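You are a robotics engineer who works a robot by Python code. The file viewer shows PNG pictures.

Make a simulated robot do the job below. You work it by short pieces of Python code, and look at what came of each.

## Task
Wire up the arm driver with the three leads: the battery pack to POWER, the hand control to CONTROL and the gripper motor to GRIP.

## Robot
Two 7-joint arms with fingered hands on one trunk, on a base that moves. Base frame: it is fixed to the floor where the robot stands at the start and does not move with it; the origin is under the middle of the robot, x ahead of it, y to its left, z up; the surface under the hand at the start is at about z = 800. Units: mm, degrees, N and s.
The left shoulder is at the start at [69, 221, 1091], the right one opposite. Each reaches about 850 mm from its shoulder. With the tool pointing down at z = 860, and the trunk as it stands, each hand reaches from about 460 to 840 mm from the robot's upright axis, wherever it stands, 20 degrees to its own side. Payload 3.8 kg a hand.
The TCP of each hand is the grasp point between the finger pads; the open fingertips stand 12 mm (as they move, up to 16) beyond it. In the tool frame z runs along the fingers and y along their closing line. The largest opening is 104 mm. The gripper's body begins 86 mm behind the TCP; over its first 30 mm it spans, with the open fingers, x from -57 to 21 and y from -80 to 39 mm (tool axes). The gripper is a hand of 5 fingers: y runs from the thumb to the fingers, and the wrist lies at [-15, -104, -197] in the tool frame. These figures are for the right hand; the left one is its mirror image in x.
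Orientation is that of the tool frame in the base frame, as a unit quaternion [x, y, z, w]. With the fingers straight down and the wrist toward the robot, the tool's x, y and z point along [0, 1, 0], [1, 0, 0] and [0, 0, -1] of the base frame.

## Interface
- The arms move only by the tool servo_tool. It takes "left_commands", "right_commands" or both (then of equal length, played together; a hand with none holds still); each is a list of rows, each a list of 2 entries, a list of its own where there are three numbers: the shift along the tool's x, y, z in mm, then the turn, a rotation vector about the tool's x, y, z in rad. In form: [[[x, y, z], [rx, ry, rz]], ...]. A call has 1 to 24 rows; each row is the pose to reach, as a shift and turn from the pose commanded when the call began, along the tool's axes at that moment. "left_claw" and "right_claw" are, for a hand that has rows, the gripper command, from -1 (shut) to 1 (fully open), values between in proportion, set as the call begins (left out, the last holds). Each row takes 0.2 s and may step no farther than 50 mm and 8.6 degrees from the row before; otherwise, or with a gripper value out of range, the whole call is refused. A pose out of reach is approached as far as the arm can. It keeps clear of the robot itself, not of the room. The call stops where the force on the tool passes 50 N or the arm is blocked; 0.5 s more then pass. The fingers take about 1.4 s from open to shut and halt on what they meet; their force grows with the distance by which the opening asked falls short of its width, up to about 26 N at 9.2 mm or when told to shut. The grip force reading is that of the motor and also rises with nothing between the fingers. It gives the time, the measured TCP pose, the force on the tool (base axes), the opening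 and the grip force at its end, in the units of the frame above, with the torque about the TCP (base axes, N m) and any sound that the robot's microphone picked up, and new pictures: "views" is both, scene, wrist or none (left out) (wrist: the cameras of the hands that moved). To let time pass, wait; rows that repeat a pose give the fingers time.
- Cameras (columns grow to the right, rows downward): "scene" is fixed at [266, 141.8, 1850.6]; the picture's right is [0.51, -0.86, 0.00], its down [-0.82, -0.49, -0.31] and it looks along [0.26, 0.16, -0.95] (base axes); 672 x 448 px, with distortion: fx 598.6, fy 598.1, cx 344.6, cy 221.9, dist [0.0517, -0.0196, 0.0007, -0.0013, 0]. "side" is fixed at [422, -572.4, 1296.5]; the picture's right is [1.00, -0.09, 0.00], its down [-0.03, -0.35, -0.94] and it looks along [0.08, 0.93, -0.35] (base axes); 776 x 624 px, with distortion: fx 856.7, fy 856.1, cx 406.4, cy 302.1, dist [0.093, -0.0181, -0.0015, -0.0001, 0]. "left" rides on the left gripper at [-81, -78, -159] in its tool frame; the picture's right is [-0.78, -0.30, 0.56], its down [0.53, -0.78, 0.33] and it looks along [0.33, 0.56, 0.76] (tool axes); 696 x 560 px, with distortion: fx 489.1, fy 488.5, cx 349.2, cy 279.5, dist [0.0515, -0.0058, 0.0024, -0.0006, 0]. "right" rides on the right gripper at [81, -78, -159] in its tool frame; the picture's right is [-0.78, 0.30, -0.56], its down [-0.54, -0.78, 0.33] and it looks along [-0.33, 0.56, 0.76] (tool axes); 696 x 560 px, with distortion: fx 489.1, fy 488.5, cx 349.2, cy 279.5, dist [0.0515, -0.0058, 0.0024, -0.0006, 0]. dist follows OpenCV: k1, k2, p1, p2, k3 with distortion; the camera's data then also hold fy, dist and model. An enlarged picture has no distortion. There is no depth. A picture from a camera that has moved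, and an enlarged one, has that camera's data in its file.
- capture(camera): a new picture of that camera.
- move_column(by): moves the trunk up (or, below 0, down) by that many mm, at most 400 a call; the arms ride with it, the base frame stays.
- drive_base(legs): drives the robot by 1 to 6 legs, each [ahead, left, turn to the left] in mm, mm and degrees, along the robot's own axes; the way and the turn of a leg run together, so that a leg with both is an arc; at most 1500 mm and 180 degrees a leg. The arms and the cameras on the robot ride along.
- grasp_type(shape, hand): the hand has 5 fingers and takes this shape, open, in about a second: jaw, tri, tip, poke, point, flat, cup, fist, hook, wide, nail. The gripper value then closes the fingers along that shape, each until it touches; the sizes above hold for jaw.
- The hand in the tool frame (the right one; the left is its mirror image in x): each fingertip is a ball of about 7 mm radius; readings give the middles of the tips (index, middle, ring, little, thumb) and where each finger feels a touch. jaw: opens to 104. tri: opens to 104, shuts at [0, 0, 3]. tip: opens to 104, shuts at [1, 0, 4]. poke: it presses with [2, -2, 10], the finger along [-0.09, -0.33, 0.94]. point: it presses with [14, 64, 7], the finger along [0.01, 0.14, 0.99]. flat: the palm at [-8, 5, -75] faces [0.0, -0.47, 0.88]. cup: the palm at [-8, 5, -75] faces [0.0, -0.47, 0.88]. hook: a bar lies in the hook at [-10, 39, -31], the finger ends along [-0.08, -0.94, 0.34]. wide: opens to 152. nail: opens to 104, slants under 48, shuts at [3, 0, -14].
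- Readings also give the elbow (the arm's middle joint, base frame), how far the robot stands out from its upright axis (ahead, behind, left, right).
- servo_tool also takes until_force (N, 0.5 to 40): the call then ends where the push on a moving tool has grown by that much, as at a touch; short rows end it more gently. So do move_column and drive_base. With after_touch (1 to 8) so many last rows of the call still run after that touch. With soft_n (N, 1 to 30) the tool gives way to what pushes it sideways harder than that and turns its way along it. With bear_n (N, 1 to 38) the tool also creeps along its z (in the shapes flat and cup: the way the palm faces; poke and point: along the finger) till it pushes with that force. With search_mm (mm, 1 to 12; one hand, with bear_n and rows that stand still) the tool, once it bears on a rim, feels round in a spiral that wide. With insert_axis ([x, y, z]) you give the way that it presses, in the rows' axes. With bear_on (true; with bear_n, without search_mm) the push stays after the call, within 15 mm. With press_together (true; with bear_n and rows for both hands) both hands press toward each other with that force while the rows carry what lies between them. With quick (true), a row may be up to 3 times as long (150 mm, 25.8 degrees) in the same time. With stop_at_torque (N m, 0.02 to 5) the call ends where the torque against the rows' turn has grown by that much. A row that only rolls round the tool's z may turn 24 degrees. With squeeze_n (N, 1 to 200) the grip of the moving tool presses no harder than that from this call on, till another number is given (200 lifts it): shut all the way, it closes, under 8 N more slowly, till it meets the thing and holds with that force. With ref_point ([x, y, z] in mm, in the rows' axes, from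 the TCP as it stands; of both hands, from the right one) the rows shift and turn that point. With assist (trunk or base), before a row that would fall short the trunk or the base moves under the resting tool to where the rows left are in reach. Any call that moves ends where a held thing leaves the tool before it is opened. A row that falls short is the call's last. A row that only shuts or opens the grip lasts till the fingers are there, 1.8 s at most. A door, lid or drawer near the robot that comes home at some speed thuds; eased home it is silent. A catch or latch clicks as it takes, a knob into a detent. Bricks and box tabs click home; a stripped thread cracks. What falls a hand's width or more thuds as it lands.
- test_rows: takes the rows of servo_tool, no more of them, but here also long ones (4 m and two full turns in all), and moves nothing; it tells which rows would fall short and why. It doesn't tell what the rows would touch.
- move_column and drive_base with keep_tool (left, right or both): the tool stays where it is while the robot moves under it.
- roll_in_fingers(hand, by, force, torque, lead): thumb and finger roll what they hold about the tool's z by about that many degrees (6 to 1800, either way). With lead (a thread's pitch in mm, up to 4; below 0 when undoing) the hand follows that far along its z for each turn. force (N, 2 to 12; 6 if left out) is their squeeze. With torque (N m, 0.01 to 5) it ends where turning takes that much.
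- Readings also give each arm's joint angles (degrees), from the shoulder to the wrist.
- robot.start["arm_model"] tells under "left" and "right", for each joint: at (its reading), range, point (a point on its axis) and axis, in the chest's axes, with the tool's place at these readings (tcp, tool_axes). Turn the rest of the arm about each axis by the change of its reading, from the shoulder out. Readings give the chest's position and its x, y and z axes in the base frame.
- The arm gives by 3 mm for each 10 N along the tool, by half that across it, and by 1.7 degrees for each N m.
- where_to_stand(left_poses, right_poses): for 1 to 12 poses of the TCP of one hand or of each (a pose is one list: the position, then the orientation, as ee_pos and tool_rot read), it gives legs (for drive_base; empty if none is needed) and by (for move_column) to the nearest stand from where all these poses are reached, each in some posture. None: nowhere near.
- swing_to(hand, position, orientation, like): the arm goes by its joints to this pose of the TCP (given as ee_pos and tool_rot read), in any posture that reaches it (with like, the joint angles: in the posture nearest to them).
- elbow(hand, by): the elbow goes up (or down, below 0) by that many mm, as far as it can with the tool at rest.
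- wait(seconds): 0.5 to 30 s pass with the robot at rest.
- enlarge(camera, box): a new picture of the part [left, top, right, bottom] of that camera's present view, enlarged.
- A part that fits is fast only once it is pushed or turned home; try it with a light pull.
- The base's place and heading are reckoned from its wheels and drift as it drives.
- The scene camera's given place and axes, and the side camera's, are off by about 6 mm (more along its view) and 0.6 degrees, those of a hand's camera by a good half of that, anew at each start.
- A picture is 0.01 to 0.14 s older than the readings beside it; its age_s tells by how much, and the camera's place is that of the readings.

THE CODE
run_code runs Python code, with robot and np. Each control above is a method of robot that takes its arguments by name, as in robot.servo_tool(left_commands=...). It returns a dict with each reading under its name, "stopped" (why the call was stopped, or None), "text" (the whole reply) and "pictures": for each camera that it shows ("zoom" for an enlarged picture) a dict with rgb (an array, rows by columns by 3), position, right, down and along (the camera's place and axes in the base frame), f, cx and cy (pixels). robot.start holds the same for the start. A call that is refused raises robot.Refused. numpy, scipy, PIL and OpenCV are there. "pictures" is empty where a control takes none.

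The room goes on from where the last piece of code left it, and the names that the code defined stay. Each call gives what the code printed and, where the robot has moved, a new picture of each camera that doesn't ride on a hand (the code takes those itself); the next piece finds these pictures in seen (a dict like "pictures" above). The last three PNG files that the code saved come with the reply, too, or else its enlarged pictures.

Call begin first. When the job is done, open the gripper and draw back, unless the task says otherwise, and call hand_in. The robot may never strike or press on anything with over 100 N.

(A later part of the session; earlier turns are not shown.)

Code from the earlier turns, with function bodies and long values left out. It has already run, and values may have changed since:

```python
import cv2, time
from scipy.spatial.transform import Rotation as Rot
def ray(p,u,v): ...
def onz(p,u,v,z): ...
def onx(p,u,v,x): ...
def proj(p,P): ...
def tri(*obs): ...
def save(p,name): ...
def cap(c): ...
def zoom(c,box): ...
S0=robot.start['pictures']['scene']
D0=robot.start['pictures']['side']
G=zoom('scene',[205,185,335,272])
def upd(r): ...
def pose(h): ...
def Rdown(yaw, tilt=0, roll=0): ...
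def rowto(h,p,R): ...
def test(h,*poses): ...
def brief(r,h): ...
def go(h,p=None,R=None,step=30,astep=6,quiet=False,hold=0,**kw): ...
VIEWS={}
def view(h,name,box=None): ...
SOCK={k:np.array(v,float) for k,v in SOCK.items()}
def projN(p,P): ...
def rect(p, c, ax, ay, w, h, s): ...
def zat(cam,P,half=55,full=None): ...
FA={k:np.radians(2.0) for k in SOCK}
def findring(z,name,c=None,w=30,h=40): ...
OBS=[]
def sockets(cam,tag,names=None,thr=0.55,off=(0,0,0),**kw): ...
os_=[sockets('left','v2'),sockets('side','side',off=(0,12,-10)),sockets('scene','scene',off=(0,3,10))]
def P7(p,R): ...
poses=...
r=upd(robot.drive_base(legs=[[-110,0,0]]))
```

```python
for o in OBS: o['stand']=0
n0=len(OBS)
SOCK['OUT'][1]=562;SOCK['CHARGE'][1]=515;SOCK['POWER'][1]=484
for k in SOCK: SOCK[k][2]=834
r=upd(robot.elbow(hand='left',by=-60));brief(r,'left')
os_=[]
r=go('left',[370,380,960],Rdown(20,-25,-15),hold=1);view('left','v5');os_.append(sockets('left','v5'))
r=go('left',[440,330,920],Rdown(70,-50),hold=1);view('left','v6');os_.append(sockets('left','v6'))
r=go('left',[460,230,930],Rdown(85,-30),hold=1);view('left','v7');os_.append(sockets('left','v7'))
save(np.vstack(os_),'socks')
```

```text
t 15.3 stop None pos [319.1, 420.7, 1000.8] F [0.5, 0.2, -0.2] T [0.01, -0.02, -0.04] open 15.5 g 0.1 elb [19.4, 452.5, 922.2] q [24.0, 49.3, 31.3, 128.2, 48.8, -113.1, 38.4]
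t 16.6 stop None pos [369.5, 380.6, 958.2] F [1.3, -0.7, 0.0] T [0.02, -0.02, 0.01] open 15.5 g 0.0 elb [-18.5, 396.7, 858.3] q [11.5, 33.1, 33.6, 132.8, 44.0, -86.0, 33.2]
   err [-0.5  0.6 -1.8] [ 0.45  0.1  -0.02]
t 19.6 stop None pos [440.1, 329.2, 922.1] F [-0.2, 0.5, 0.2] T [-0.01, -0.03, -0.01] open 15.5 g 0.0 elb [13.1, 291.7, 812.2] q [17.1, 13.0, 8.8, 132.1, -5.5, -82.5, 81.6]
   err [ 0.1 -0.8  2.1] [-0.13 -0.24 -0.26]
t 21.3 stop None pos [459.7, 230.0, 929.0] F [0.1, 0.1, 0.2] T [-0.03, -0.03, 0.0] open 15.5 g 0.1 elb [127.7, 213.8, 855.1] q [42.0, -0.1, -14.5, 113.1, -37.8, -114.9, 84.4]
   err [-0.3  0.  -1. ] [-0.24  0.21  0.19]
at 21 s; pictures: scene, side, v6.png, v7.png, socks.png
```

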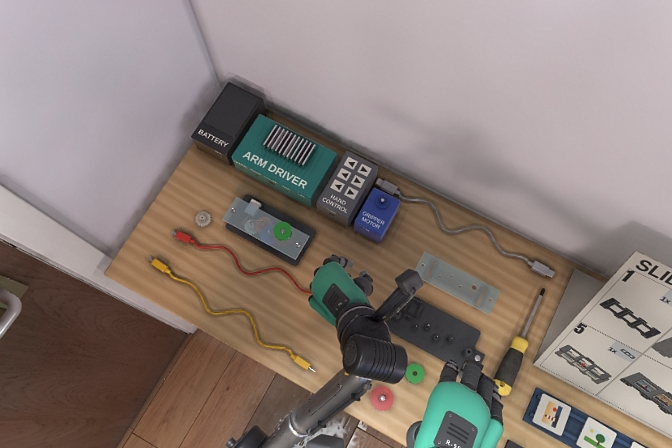

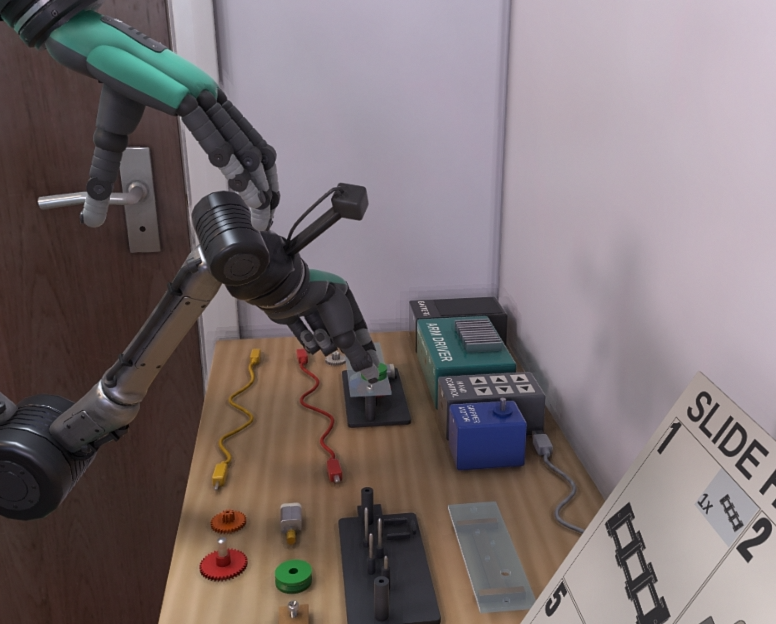

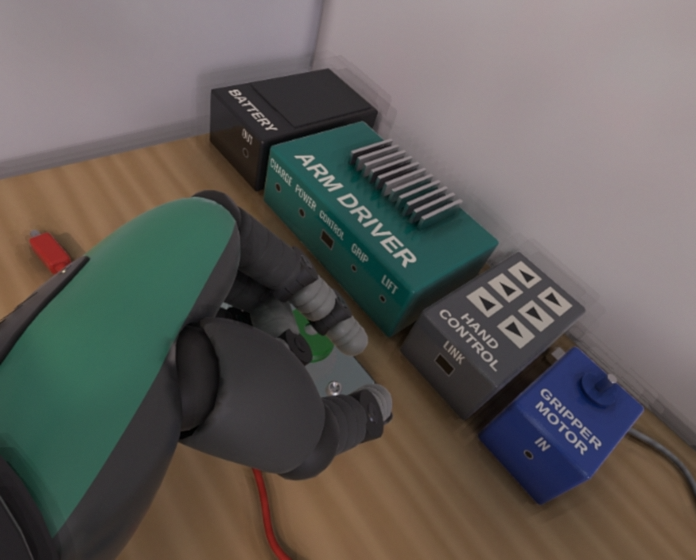

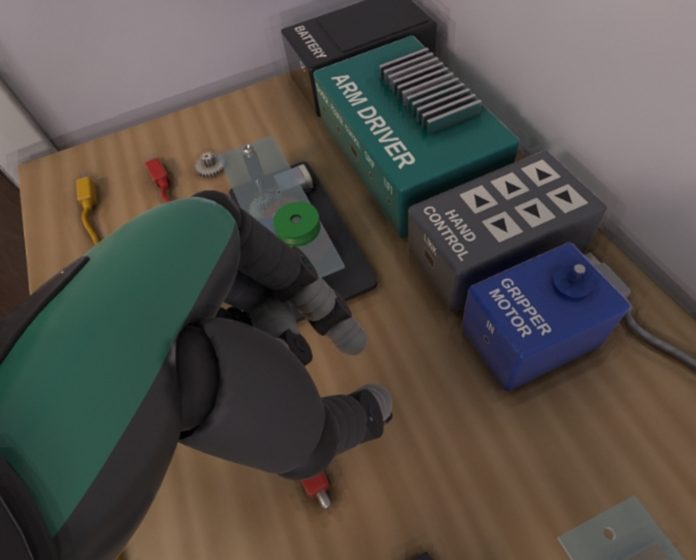

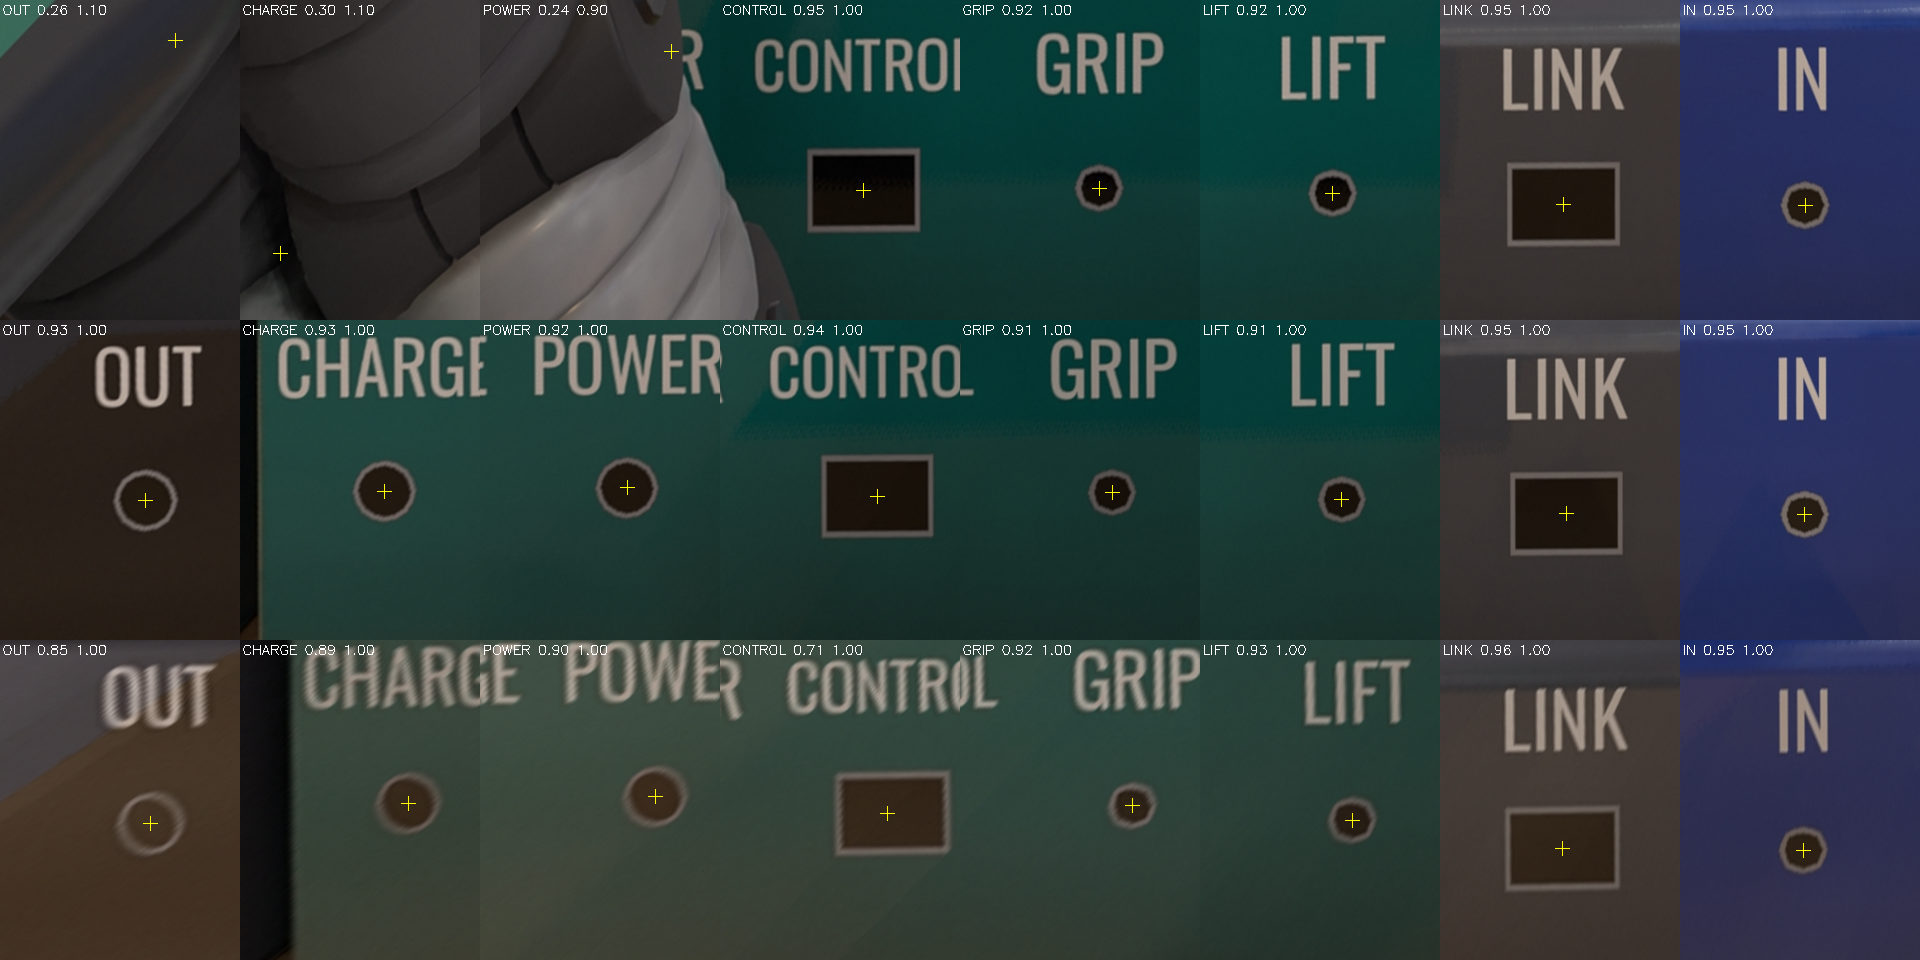

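```python
r=go('right',[300,-120,1139]);
r=upd(robot.elbow(hand='left',by=110));brief(r,'left')
os_=[]
r=go('left',[500,400,960],Rdown(90,-25,15),hold=1);view('left','v8');os_.append(sockets('left','v8'))
r=go('left',[450,440,940],Rdown(20,-5,-15),hold=1);view('left','v9');os_.append(sockets('left','v9'))
save(np.vstack(os_),'socks')
for o in OBS: o.setdefault('stand',1)
from scipy.optimize import least_squares
CAL={c:np.zeros(6) for c in('left','right','scene','side')}
def fix(p,cam=None,cal=None,stand=None,dv=None):
    cam=cam or p['cam'];c=(cal or CAL)[cam]
    M=np.array([p['right'],p['down'],p['along']],float).T
    U,_,Vt=np.linalg.svd(M);M=U@Vt
    pos=np.array(p['position'],float)+M@c[:3];M=M@Rot.from_rotvec(np.radians(c[3:])).as_matrix()
    if dv is not None:
        pos=pos+dv[:3];M=Rot.from_rotvec(np.radians(dv[3:])).as_matrix()@M
    if stand is not None:
        Rz=Rot.from_euler('z',stand[2],degrees=True).as_matrix();pos=Rz@pos+[stand[0],stand[1],0];M=Rz@M
    q=dict(p);q.update(position=pos,right=M[:,0],down=M[:,1],along=M[:,2]);return q
def bundle(obs,P0):
    cams=list(CAL);names=sorted({o['name'] for o in obs});tags=sorted({o['tag'] for o in obs if o['pic']['cam'] in('left','right')})
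    def unpack(x):
        cal={c:x[6*i:6*i+6] for i,c in enumerate(cams)};k=24
        st=x[k:k+3];k+=3
        pts={n:P0[n]+x[k+3*i:k+3*i+3] for i,n in enumerate(names)};k+=3*len(names)
        dv={t:x[k+6*i:k+6*i+6] for i,t in enumerate(tags)}
        return cal,st,pts,dv
    def res(x,raw=False):
        cal,st,pts,dv=unpack(x);out=[]
        for o in obs:
            hand=o['pic']['cam'] in('left','right')
            q=fix(o['pic'],cal=cal,stand=st if hand and o['stand']==0 else None,dv=dv.get(o['tag']) if hand else None)
            P=pts[o['name']];d=(P-q['position'])@q['along']
            out+=list((proj(q,P)-o['uv'])*d/q['f']/(1 if raw else o.get('sig',0.12)))
        if raw: return np.array(out).reshape(-1,2)
        for c in cams: out+=list(cal[c]/(np.array([3,3,3,.3,.3,.3]) if c in('left','right') else np.array([6,6,8,.6,.6,.6])))
        out+=list(st/[3,3,.3])
        for t in tags: out+=list(dv[t]/[.15,.15,.15,.03,.03,.03])
        return np.array(out)
    x0=np.zeros(27+3*len(names)+6*len(tags))
    s=least_squares(res,x0,loss='soft_l1',f_scale=2)
    cal,st,pts,dv=unpack(s.x);cov=np.linalg.pinv(s.jac.T@s.jac);sd=np.sqrt(np.diag(cov))
    rr=res(s.x,True);print('rms',np.sqrt((rr**2).mean()),'max',abs(rr).max())
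    for o,e in zip(obs,rr):
        if abs(e).max()>0.35: print('  big',o['tag'],o['name'],e)
    for i,c in enumerate(cams): print(c,cal[c],'sd',sd[6*i:6*i+6])
    print('stand',st)
    for i,n in enumerate(names): print(n,pts[n],sd[27+3*i:30+3*i])
    for t in tags: print(t,dv[t])
    return cal,st,pts
cal,st0,pts=bundle(OBS,SOCK)
```

```text
t 23.5 stop None pos [299.5, -121.6, 1142.9] F [0.2, 0.2, 0.2] T [-0.01, -0.05, -0.02] open 104.0 g 0.0 elb [131.6, -431.6, 1207.6] q [133.2, 51.2, -74.1, 122.1, -86.8, 101.6, -109.3]
   err [-0.5 -1.6  3.9] [ 0.08 -0.08 -0.  ]
t 24.0 stop None pos [459.0, 229.4, 929.6] F [0.2, 0.4, -0.4] T [0.01, 0.0, 0.02] open 15.5 g 0.2 elb [130.6, 211.3, 854.4] q [41.8, -0.4, -14.4, 113.1, -38.0, -114.7, 84.3]
   >> left hand out of reach, approached as far as the arm can: row 1
t 25.8 stop None pos [499.9, 398.7, 961.9] F [0.3, 0.1, 0.3] T [0.04, -0.02, -0.02] open 15.5 g 0.0 elb [181.9, 278.1, 909.3] q [57.8, 10.1, 12.7, 96.2, -17.9, -111.4, 66.9]
   err [-0.1 -1.3  1.9] [ 0.4  -0.18  0.02]
t 28.8 stop None pos [450.5, 441.6, 940.6] F [0.1, 0.8, 0.7] T [0.03, -0.01, 0.02] open 15.5 g 0.1 elb [81.2, 364.5, 864.2] q [33.7, 26.7, 20.9, 112.6, 20.3, -89.2, 9.5]
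   err [0.5 1.6 0.6] [-0.26  0.22 -0.06]
rms 0.07465787834031958 max 0.2688050750502779
left [-0.36  0.73 -3.41  0.04 -0.05 -0.16] sd [0.45 0.4  0.56 0.06 0.07 0.07]
right [-0.  0.  0. -0.  0. -0.] sd [3.  3.  3.  0.3 0.3 0.3]
scene [ 0.56  0.71  3.07 -0.29  0.32 -0.41] sd [4.47 5.12 2.02 0.27 0.24 0.09]
side [ 1.54 -3.47  2.06 -0.05  0.04 -0.25] sd [4.06 3.97 5.87 0.18 0.18 0.44]
stand [-1.04  0.17 -0.05]
CHARGE [538.33 516.66 828.55] [0.34 0.32 0.57]
CONTROL [541.05 453.05 828.84] [0.31 0.24 0.52]
GRIP [542.5  421.25 828.74] [0.29 0.23 0.5 ]
IN [549.81 257.23 828.85] [0.33 0.32 0.5 ]
LIFT [543.87 389.41 828.81] [0.29 0.23 0.49]
LINK [546.81 327.82 828.49] [0.3  0.26 0.49]
OUT [536.26 563.34 828.65] [0.38 0.41 0.61]
POWER [539.69 484.81 828.71] [0.33 0.28 0.54]
v2 [-0.05  0.07  0.04  0.02  0.01  0.01]
v3 [ 0.13 -0.36  0.56 -0.02 -0.1  -0.02]
v4 [-0.08  0.19  0.1   0.06  0.    0.  ]
v5 [ 0.05 -0.14  0.01 -0.02 -0.01 -0.04]
v6 [-0.29  0.04  0.05  0.03  0.04  0.02]
v7 [ 0.12 -0.02 -0.09 -0.04 -0.02 -0.02]
v8 [-0.15  0.07 -0.44 -0.01  0.05  0.01]
v9 [ 0.24  0.04 -0.13 -0.02 -0.02 -0.  ]
at 29 s; pictures: scene, side, v8.png, v9.png, socks.png
```

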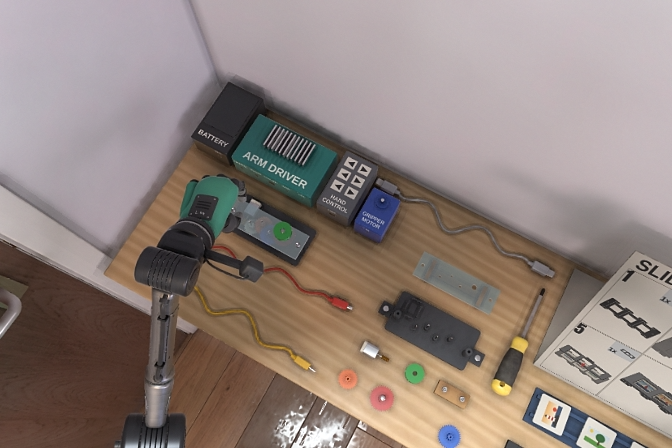

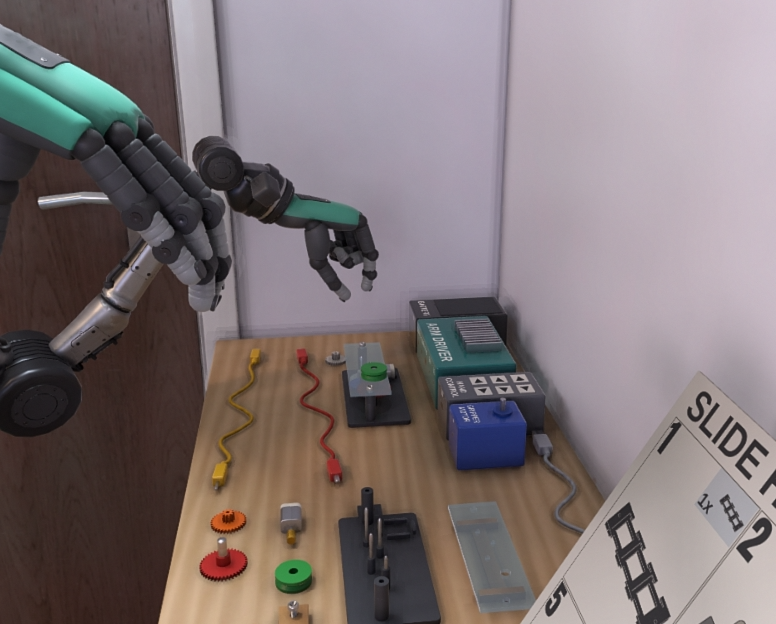

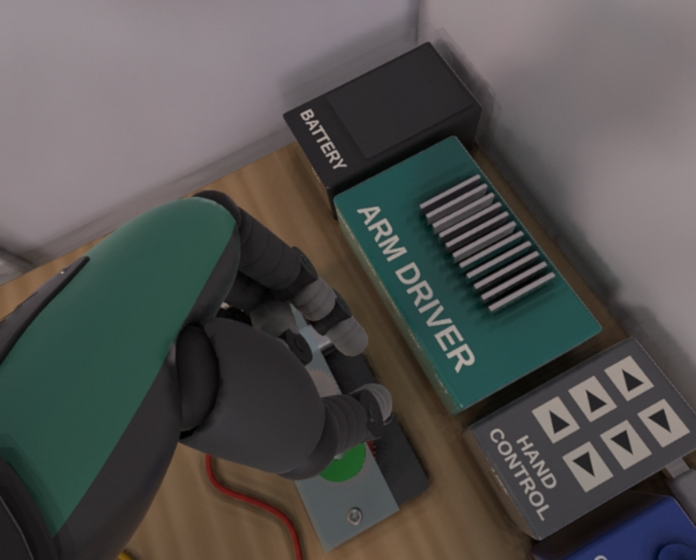

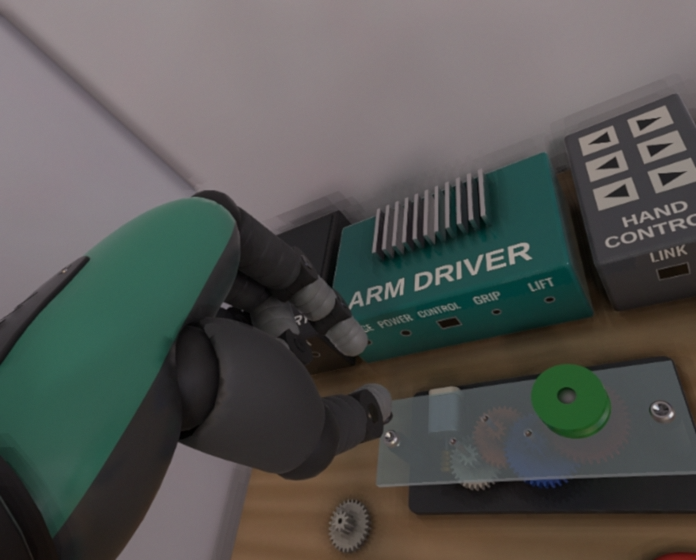

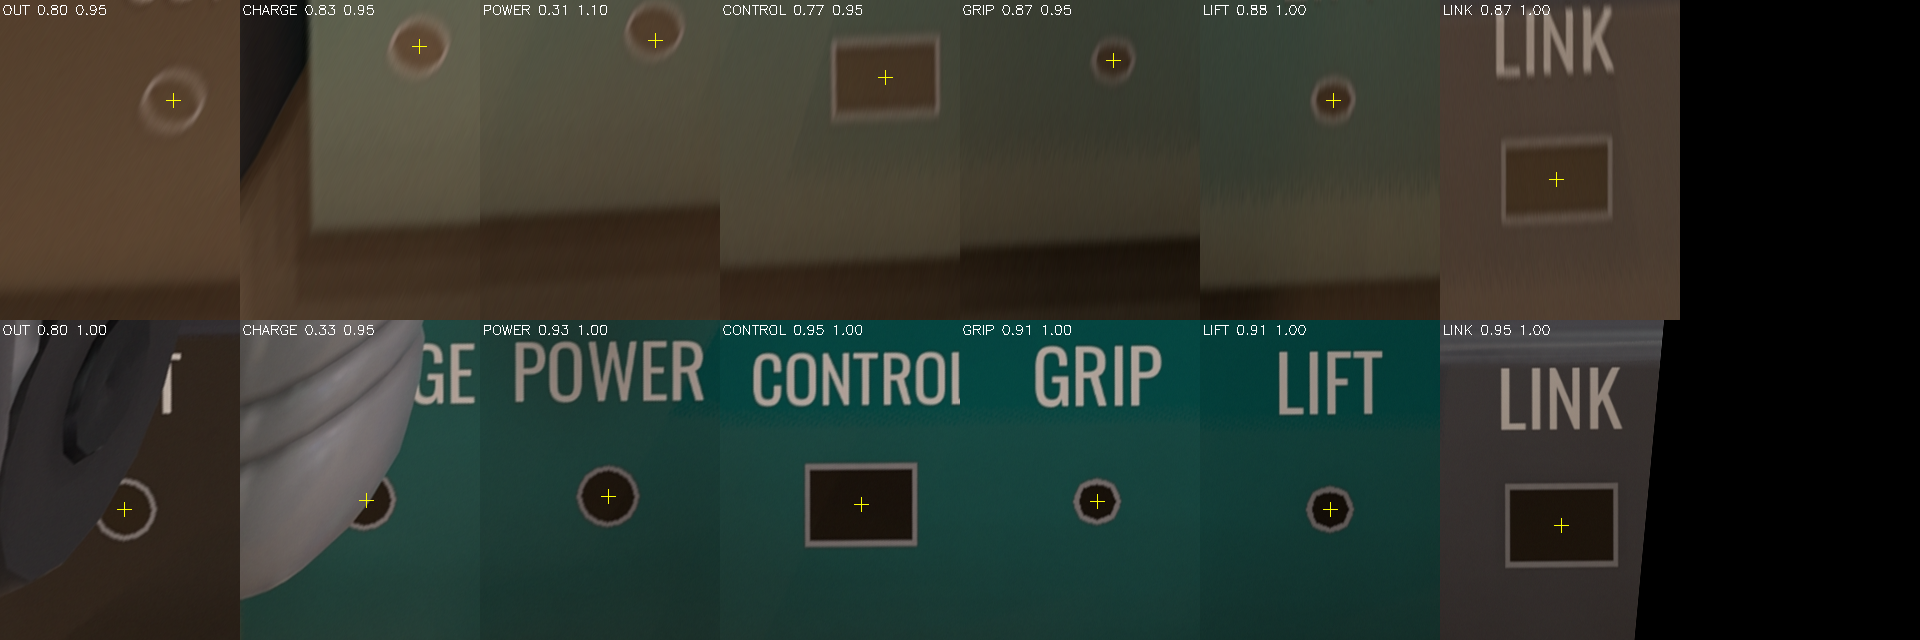

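```python
CAL.update(cal);SOCK.update(pts)
for k in FA: FA[k]=np.radians(2.49)
for k in('L0','A','B','C','v1','v2','v3','v4'): VIEWS[k]['stand']=0
def FV(n): 
    v=VIEWS[n];return fix(v,stand=st0 if v.get('stand')==0 else None)
S0=dict(S0,cam='scene');D0=dict(D0,cam='side')
g9=view('left','g9',[370,320,696,560])
gs=dict(zoom('side',[320,330,450,435]),cam='side');save(gs,'gs')
ims=[]
for z in (800,835):
    row=[]
    for n in('v9','v7','v4','v1'):
        im=rect(FV(n),[470,430,z],[0,-1,0],[-1,0,0],260,150,1.8);row.append(im)
    ims.append(np.hstack(row))
save(np.vstack(ims),'rects')
```

```text
at 29 s; pictures: g9.png, gs.png, rects.png
```

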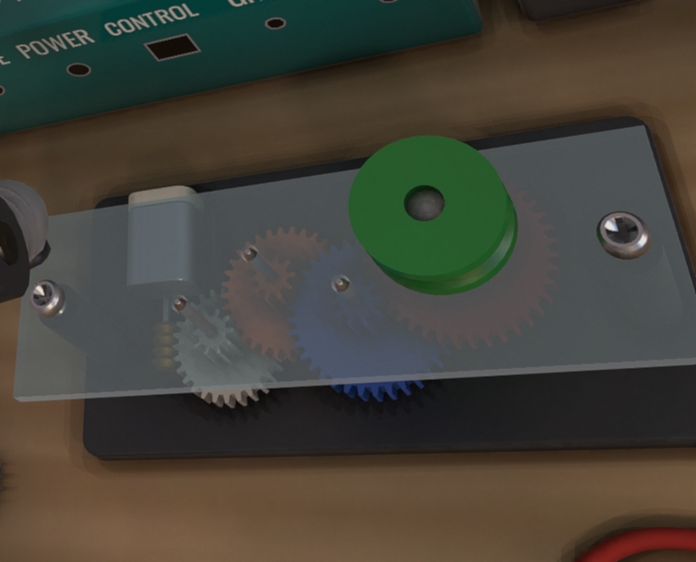

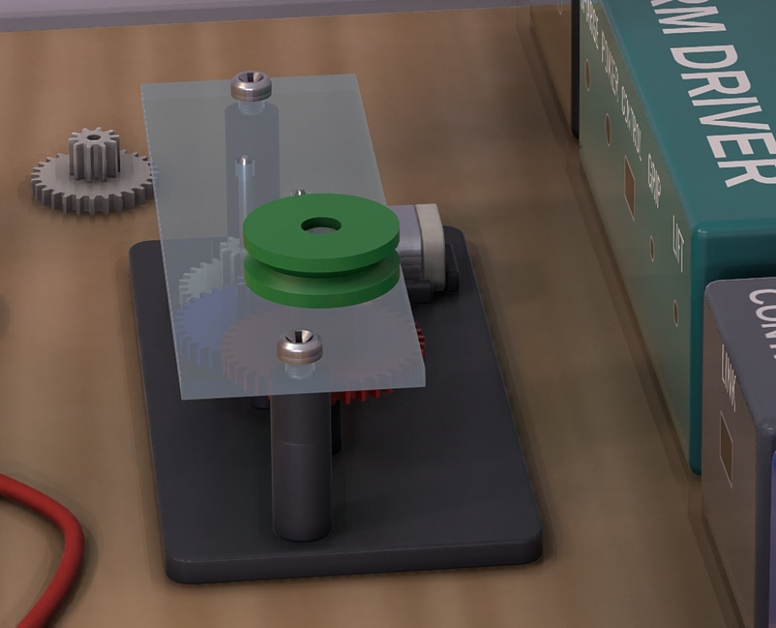

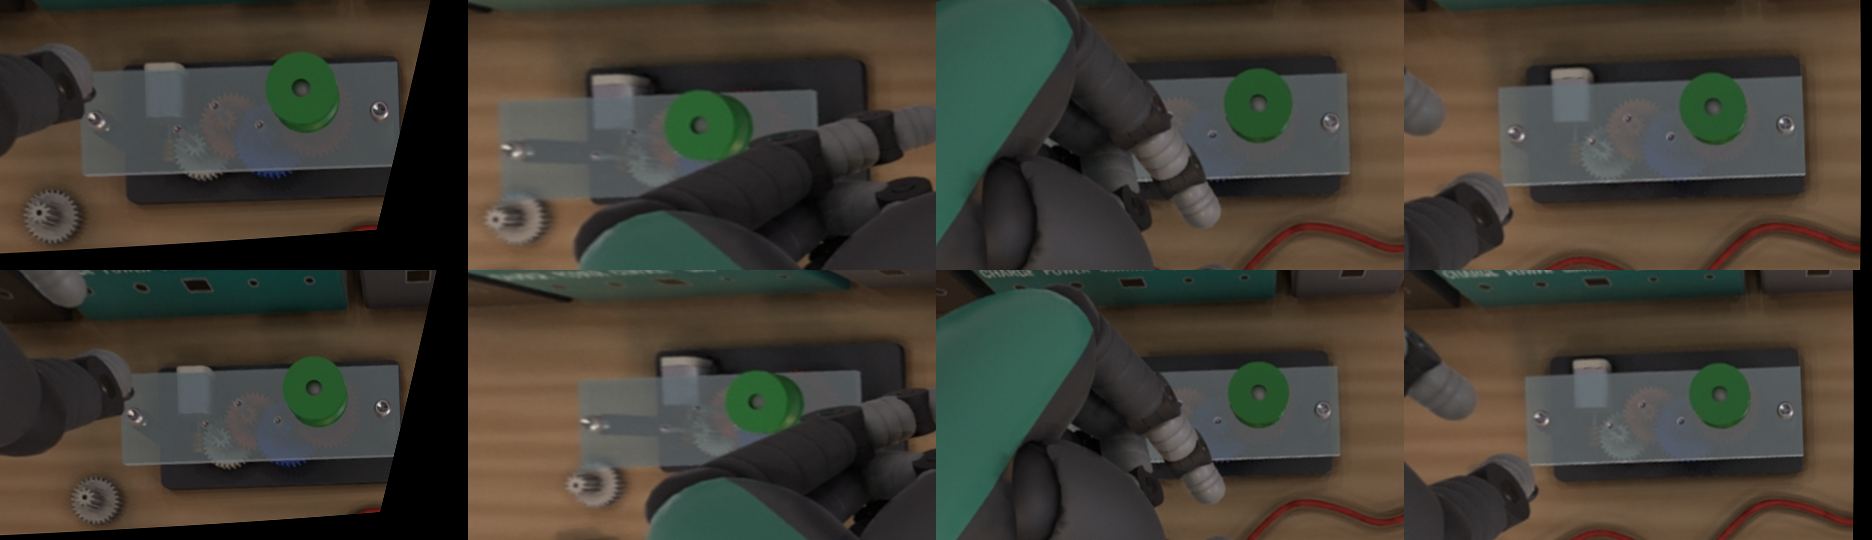

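```python
g=FV('g9');s=fix(gs);Gf=fix(dict(G,cam='scene'))
print('plate BR',tri((g,645,126),(s,425,376),(Gf,537,264)))
print('plate FL',tri((g,14,398),(s,141,84),(Gf,90,177)))
print('plate BL',tri((s,355,74),(Gf,164,61)))
print('plate FR',tri((s,181,388),(Gf,466,382)))
print('wheel',tri((g,424,202),(s,321,224),(Gf,399,233)))
print('screw R',tri((g,623,229),(s,300,337),(Gf,477,305)))
print('screw L',tri((g,43,294),(s,251,77),(Gf,146,126)))
print('base BR',tri((g,648,121),(s,540,537)))
print('motor back',tri((g,160,188),(s,428,205),(Gf,268,82)))
print('gear',tri((FV('v9'),341,522),(s,94,137)))
v7=FV('v7')
print('motor bottom',tri((v7,510,390),(FV('v6'),541,502)))
print('driver bottom',tri((v7,405,238),(FV('v6'),390,338)))
print('driver top FR',tri((v7,402,189),(FV('v6'),411,293)))
print('driver top BR',tri((v7,515,143),(FV('v6'),496,241)))
print('ctl BR top',tri((v7,606,209),(FV('v6'),584,308)))
print('batt BL top',tri((FV('v3'),428,113),(FV('v6'),329,69),(FV('v8'),430,43)))
```

```text
plate BR (array([488.12, 338.54, 841.99]), [0.22, 0.34, 0.21])
plate FL (array([434.82, 485.6 , 843.28]), [0.59, 0.29, 0.52])
plate BL (array([482.86, 487.26, 843.21]), [0.22, 0.22])
plate FR (array([440.28, 336.74, 842.23]), [0.74, 0.74])
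wheel (array([469.93, 381.24, 855.83]), [0.21, 0.37, 0.51])
screw R (array([463.94, 346.84, 847.39]), [0.15, 0.43, 0.56])
screw L (array([459.24, 478.02, 847.38]), [0.34, 0.32, 0.27])
base BR (array([510.16, 338.48, 804.56]), [0.83, 0.83])
motor back (array([498.1 , 458.11, 823.8 ]), [0.5, 1.14, 1.58])
gear (array([423.79, 529.36, 811.01]), [0.05, 0.05])
motor bottom (array([555.24, 231.34, 800.61]), [0.22, 0.22])
driver bottom (array([548.54, 371.3 , 800.13]), [0.66, 0.66])
driver top FR (array([547.32, 373.7 , 853.46]), [0.95, 0.95])
driver top BR (array([639.4 , 376.74, 856.55]), [0.98, 0.98])
ctl BR top (array([661.7 , 302.02, 848.53]), [1.04, 1.04])
batt BL top (array([665.27, 625.76, 849.86]), [1.31, 0.68, 0.65])
at 29 s; pictures: none, as the robot has not moved
```

```python
r=upd(robot.move_column(by=120));brief(r,'left');print(r['chest position'],r['chest axes'],r['right_ee_pos'])
r=go('left',[400,440,960],Rdown(10,-15),hold=1);view('left','v10')
print(test('left',([400,480,950],Rdown(90,-15)),([378,554,900],Rdown(175,-15)),([378,554,810],Rdown(175,-15))))
print(test('left',([400,480,950],Rdown(90,-15)),([510,563,830],Rdown(92,-15)),([510,484,830],Rdown(92,-15)),([520,257,830],Rdown(92,-15))))
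print(test('left',([400,300,900],Rdown(0,-15)),([297,251,810],Rdown(0,-15)),([419,251,810],Rdown(0,-15))))
```

```text
t 30.8 stop None pos [450.6, 442.0, 1057.7] F [-0.9, 0.1, 0.4] T [0.0, -0.01, -0.03] open 15.5 g 0.0 elb [53.5, 367.8, 1004.6] q [29.9, 28.6, 15.3, 104.4, 19.7, -84.0, 11.6]
[-119.8, 1.0, 1222.1] [[0.9974, 0.0015, -0.0714], [-0.0015, 1.0, -0.0001], [0.0714, 0.0002, 0.9974]] [299.9, -120.7, 1259.7]
t 32.2 stop None pos [398.9, 438.4, 962.5] F [-0.1, -0.1, -0.5] T [-0.04, -0.01, -0.04] open 15.5 g 0.1 elb [21.0, 368.6, 988.6] q [21.8, 28.1, 24.4, 97.0, 38.8, -88.6, -0.9]
   err [-1.1 -1.6  2.5] [ 0.25 -0.2   0.1 ]
left hand would fall short: row 2, 3 (row 2: the arm is stretched; short by 4.0 mm and 4.0 degrees; the last pose is in reach with the trunk moved by -150.0 mm; with assist the robot looks for a place from which the rows are in reach)
left fingertips at the last pose, as now bent (base frame): [[365.0, 558.0, 805.0], [381.0, 534.0, 852.0], [382.0, 516.0, 857.0], [382.0, 504.0, 860.0], [394.0, 554.0, 806.0]]
every row is in reach
left fingertips at the last pose, as now bent (base frame): [[522.0, 272.0, 826.0], [500.0, 253.0, 873.0], [482.0, 250.0, 877.0], [470.0, 248.0, 880.0], [522.0, 243.0, 827.0]]
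every row is in reach
left fingertips at the last pose, as now bent (base frame): [[434.0, 250.0, 806.0], [416.0, 273.0, 853.0], [413.0, 290.0, 857.0], [412.0, 303.0, 860.0], [405.0, 251.0, 807.0]]
at 32 s; pictures: scene, side, v10.png
```

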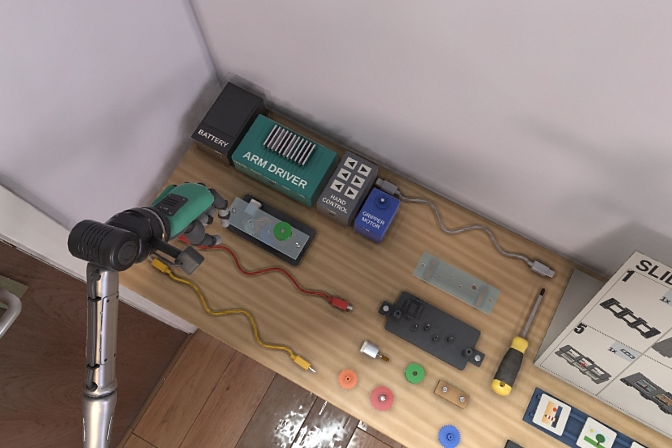

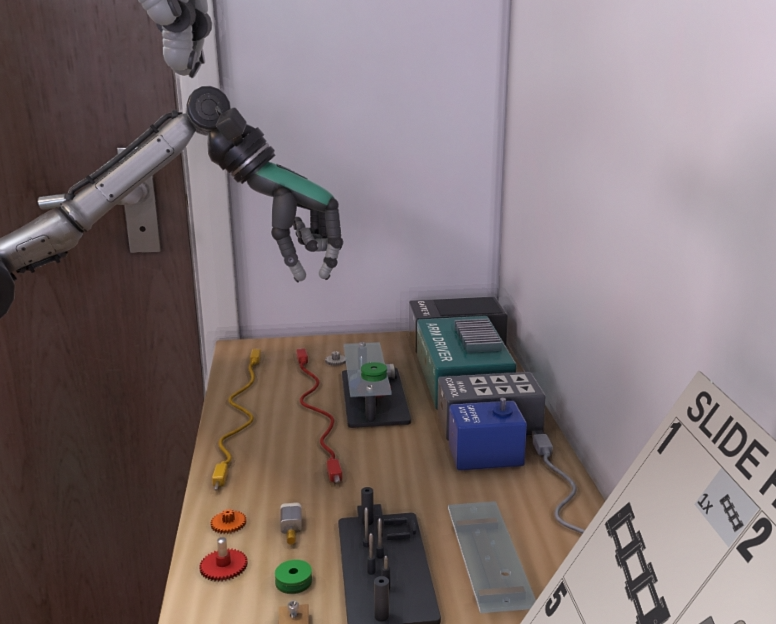

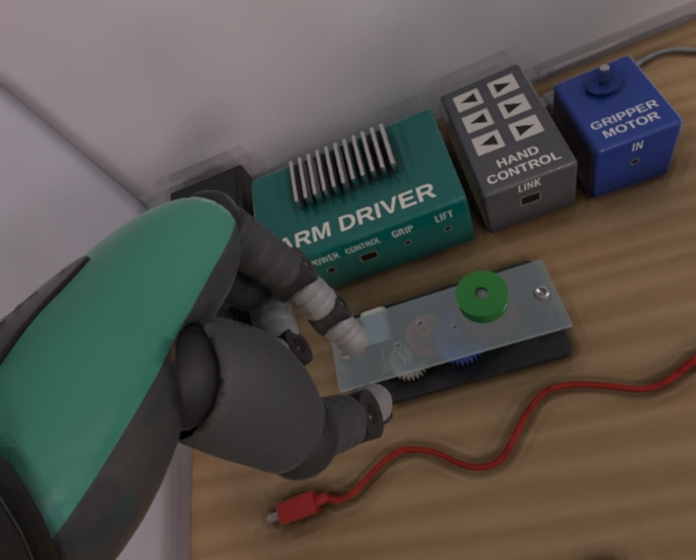

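```python
def grid(im,c,ax,ay,s,step=5):
    im=im.copy();H,W=im.shape[:2]
    ov=im.copy()
    for k in range(-200,201,step):
        x=int(round(W//2+k*s));y=int(round(H//2+k*s))
        col=(255,255,255) if k else (0,255,255)
        cv2.line(ov,(x,0),(x,H),col,1);cv2.line(ov,(0,y),(W,y),col,1)
    return cv2.addWeighted(im,0.75,ov,0.25,0)
def top(pics,c,w=70,h=40,s=10):
    return np.vstack([grid(rect(fix(p),c,[0,-1,0],[-1,0,0],w,h,s),c,0,0,s) for p in pics])
def zc(cam,P,half=55):
    full=dict(cap(cam),cam=cam);u,v=proj(fix(full),P);H,W=full['rgb'].shape[:2];hv=half*H/W
    if not(0<u<W and 0<v<H): return None
    u=np.clip(u,half,W-half);v=np.clip(v,hv,H-hv)
    z=dict(zoom(cam,[u-half,v-hv,u+half,v+hv]),cam=cam)
    if cam in('left','right'): z['tcp']=pose(cam)
    return z
c=[378,553,812]
pl=[zc('left',c),zc('side',c)]
c2=[419,242,812]
r=go('left',[400,330,930],Rdown(10,-15),hold=1)
pr=[zc('left',c2,75),zc('side',c2),zc('scene',c2)]
save(top(pl,c),'a');save(top(pr,c2),'b');save(pr[0],'c')
```

```text
t 33.7 stop None pos [401.1, 330.4, 929.6] F [0.4, 0.5, 0.0] T [0.0, 0.0, -0.01] open 15.5 g 0.0 elb [5.3, 325.7, 960.1] q [16.1, 19.2, 14.5, 108.0, 29.1, -85.7, 9.6]
   err [ 1.1  0.4 -0.4] [-0.1   0.11  0.21]
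at 34 s; pictures: scene, side, a.png, b.png, c.png
```

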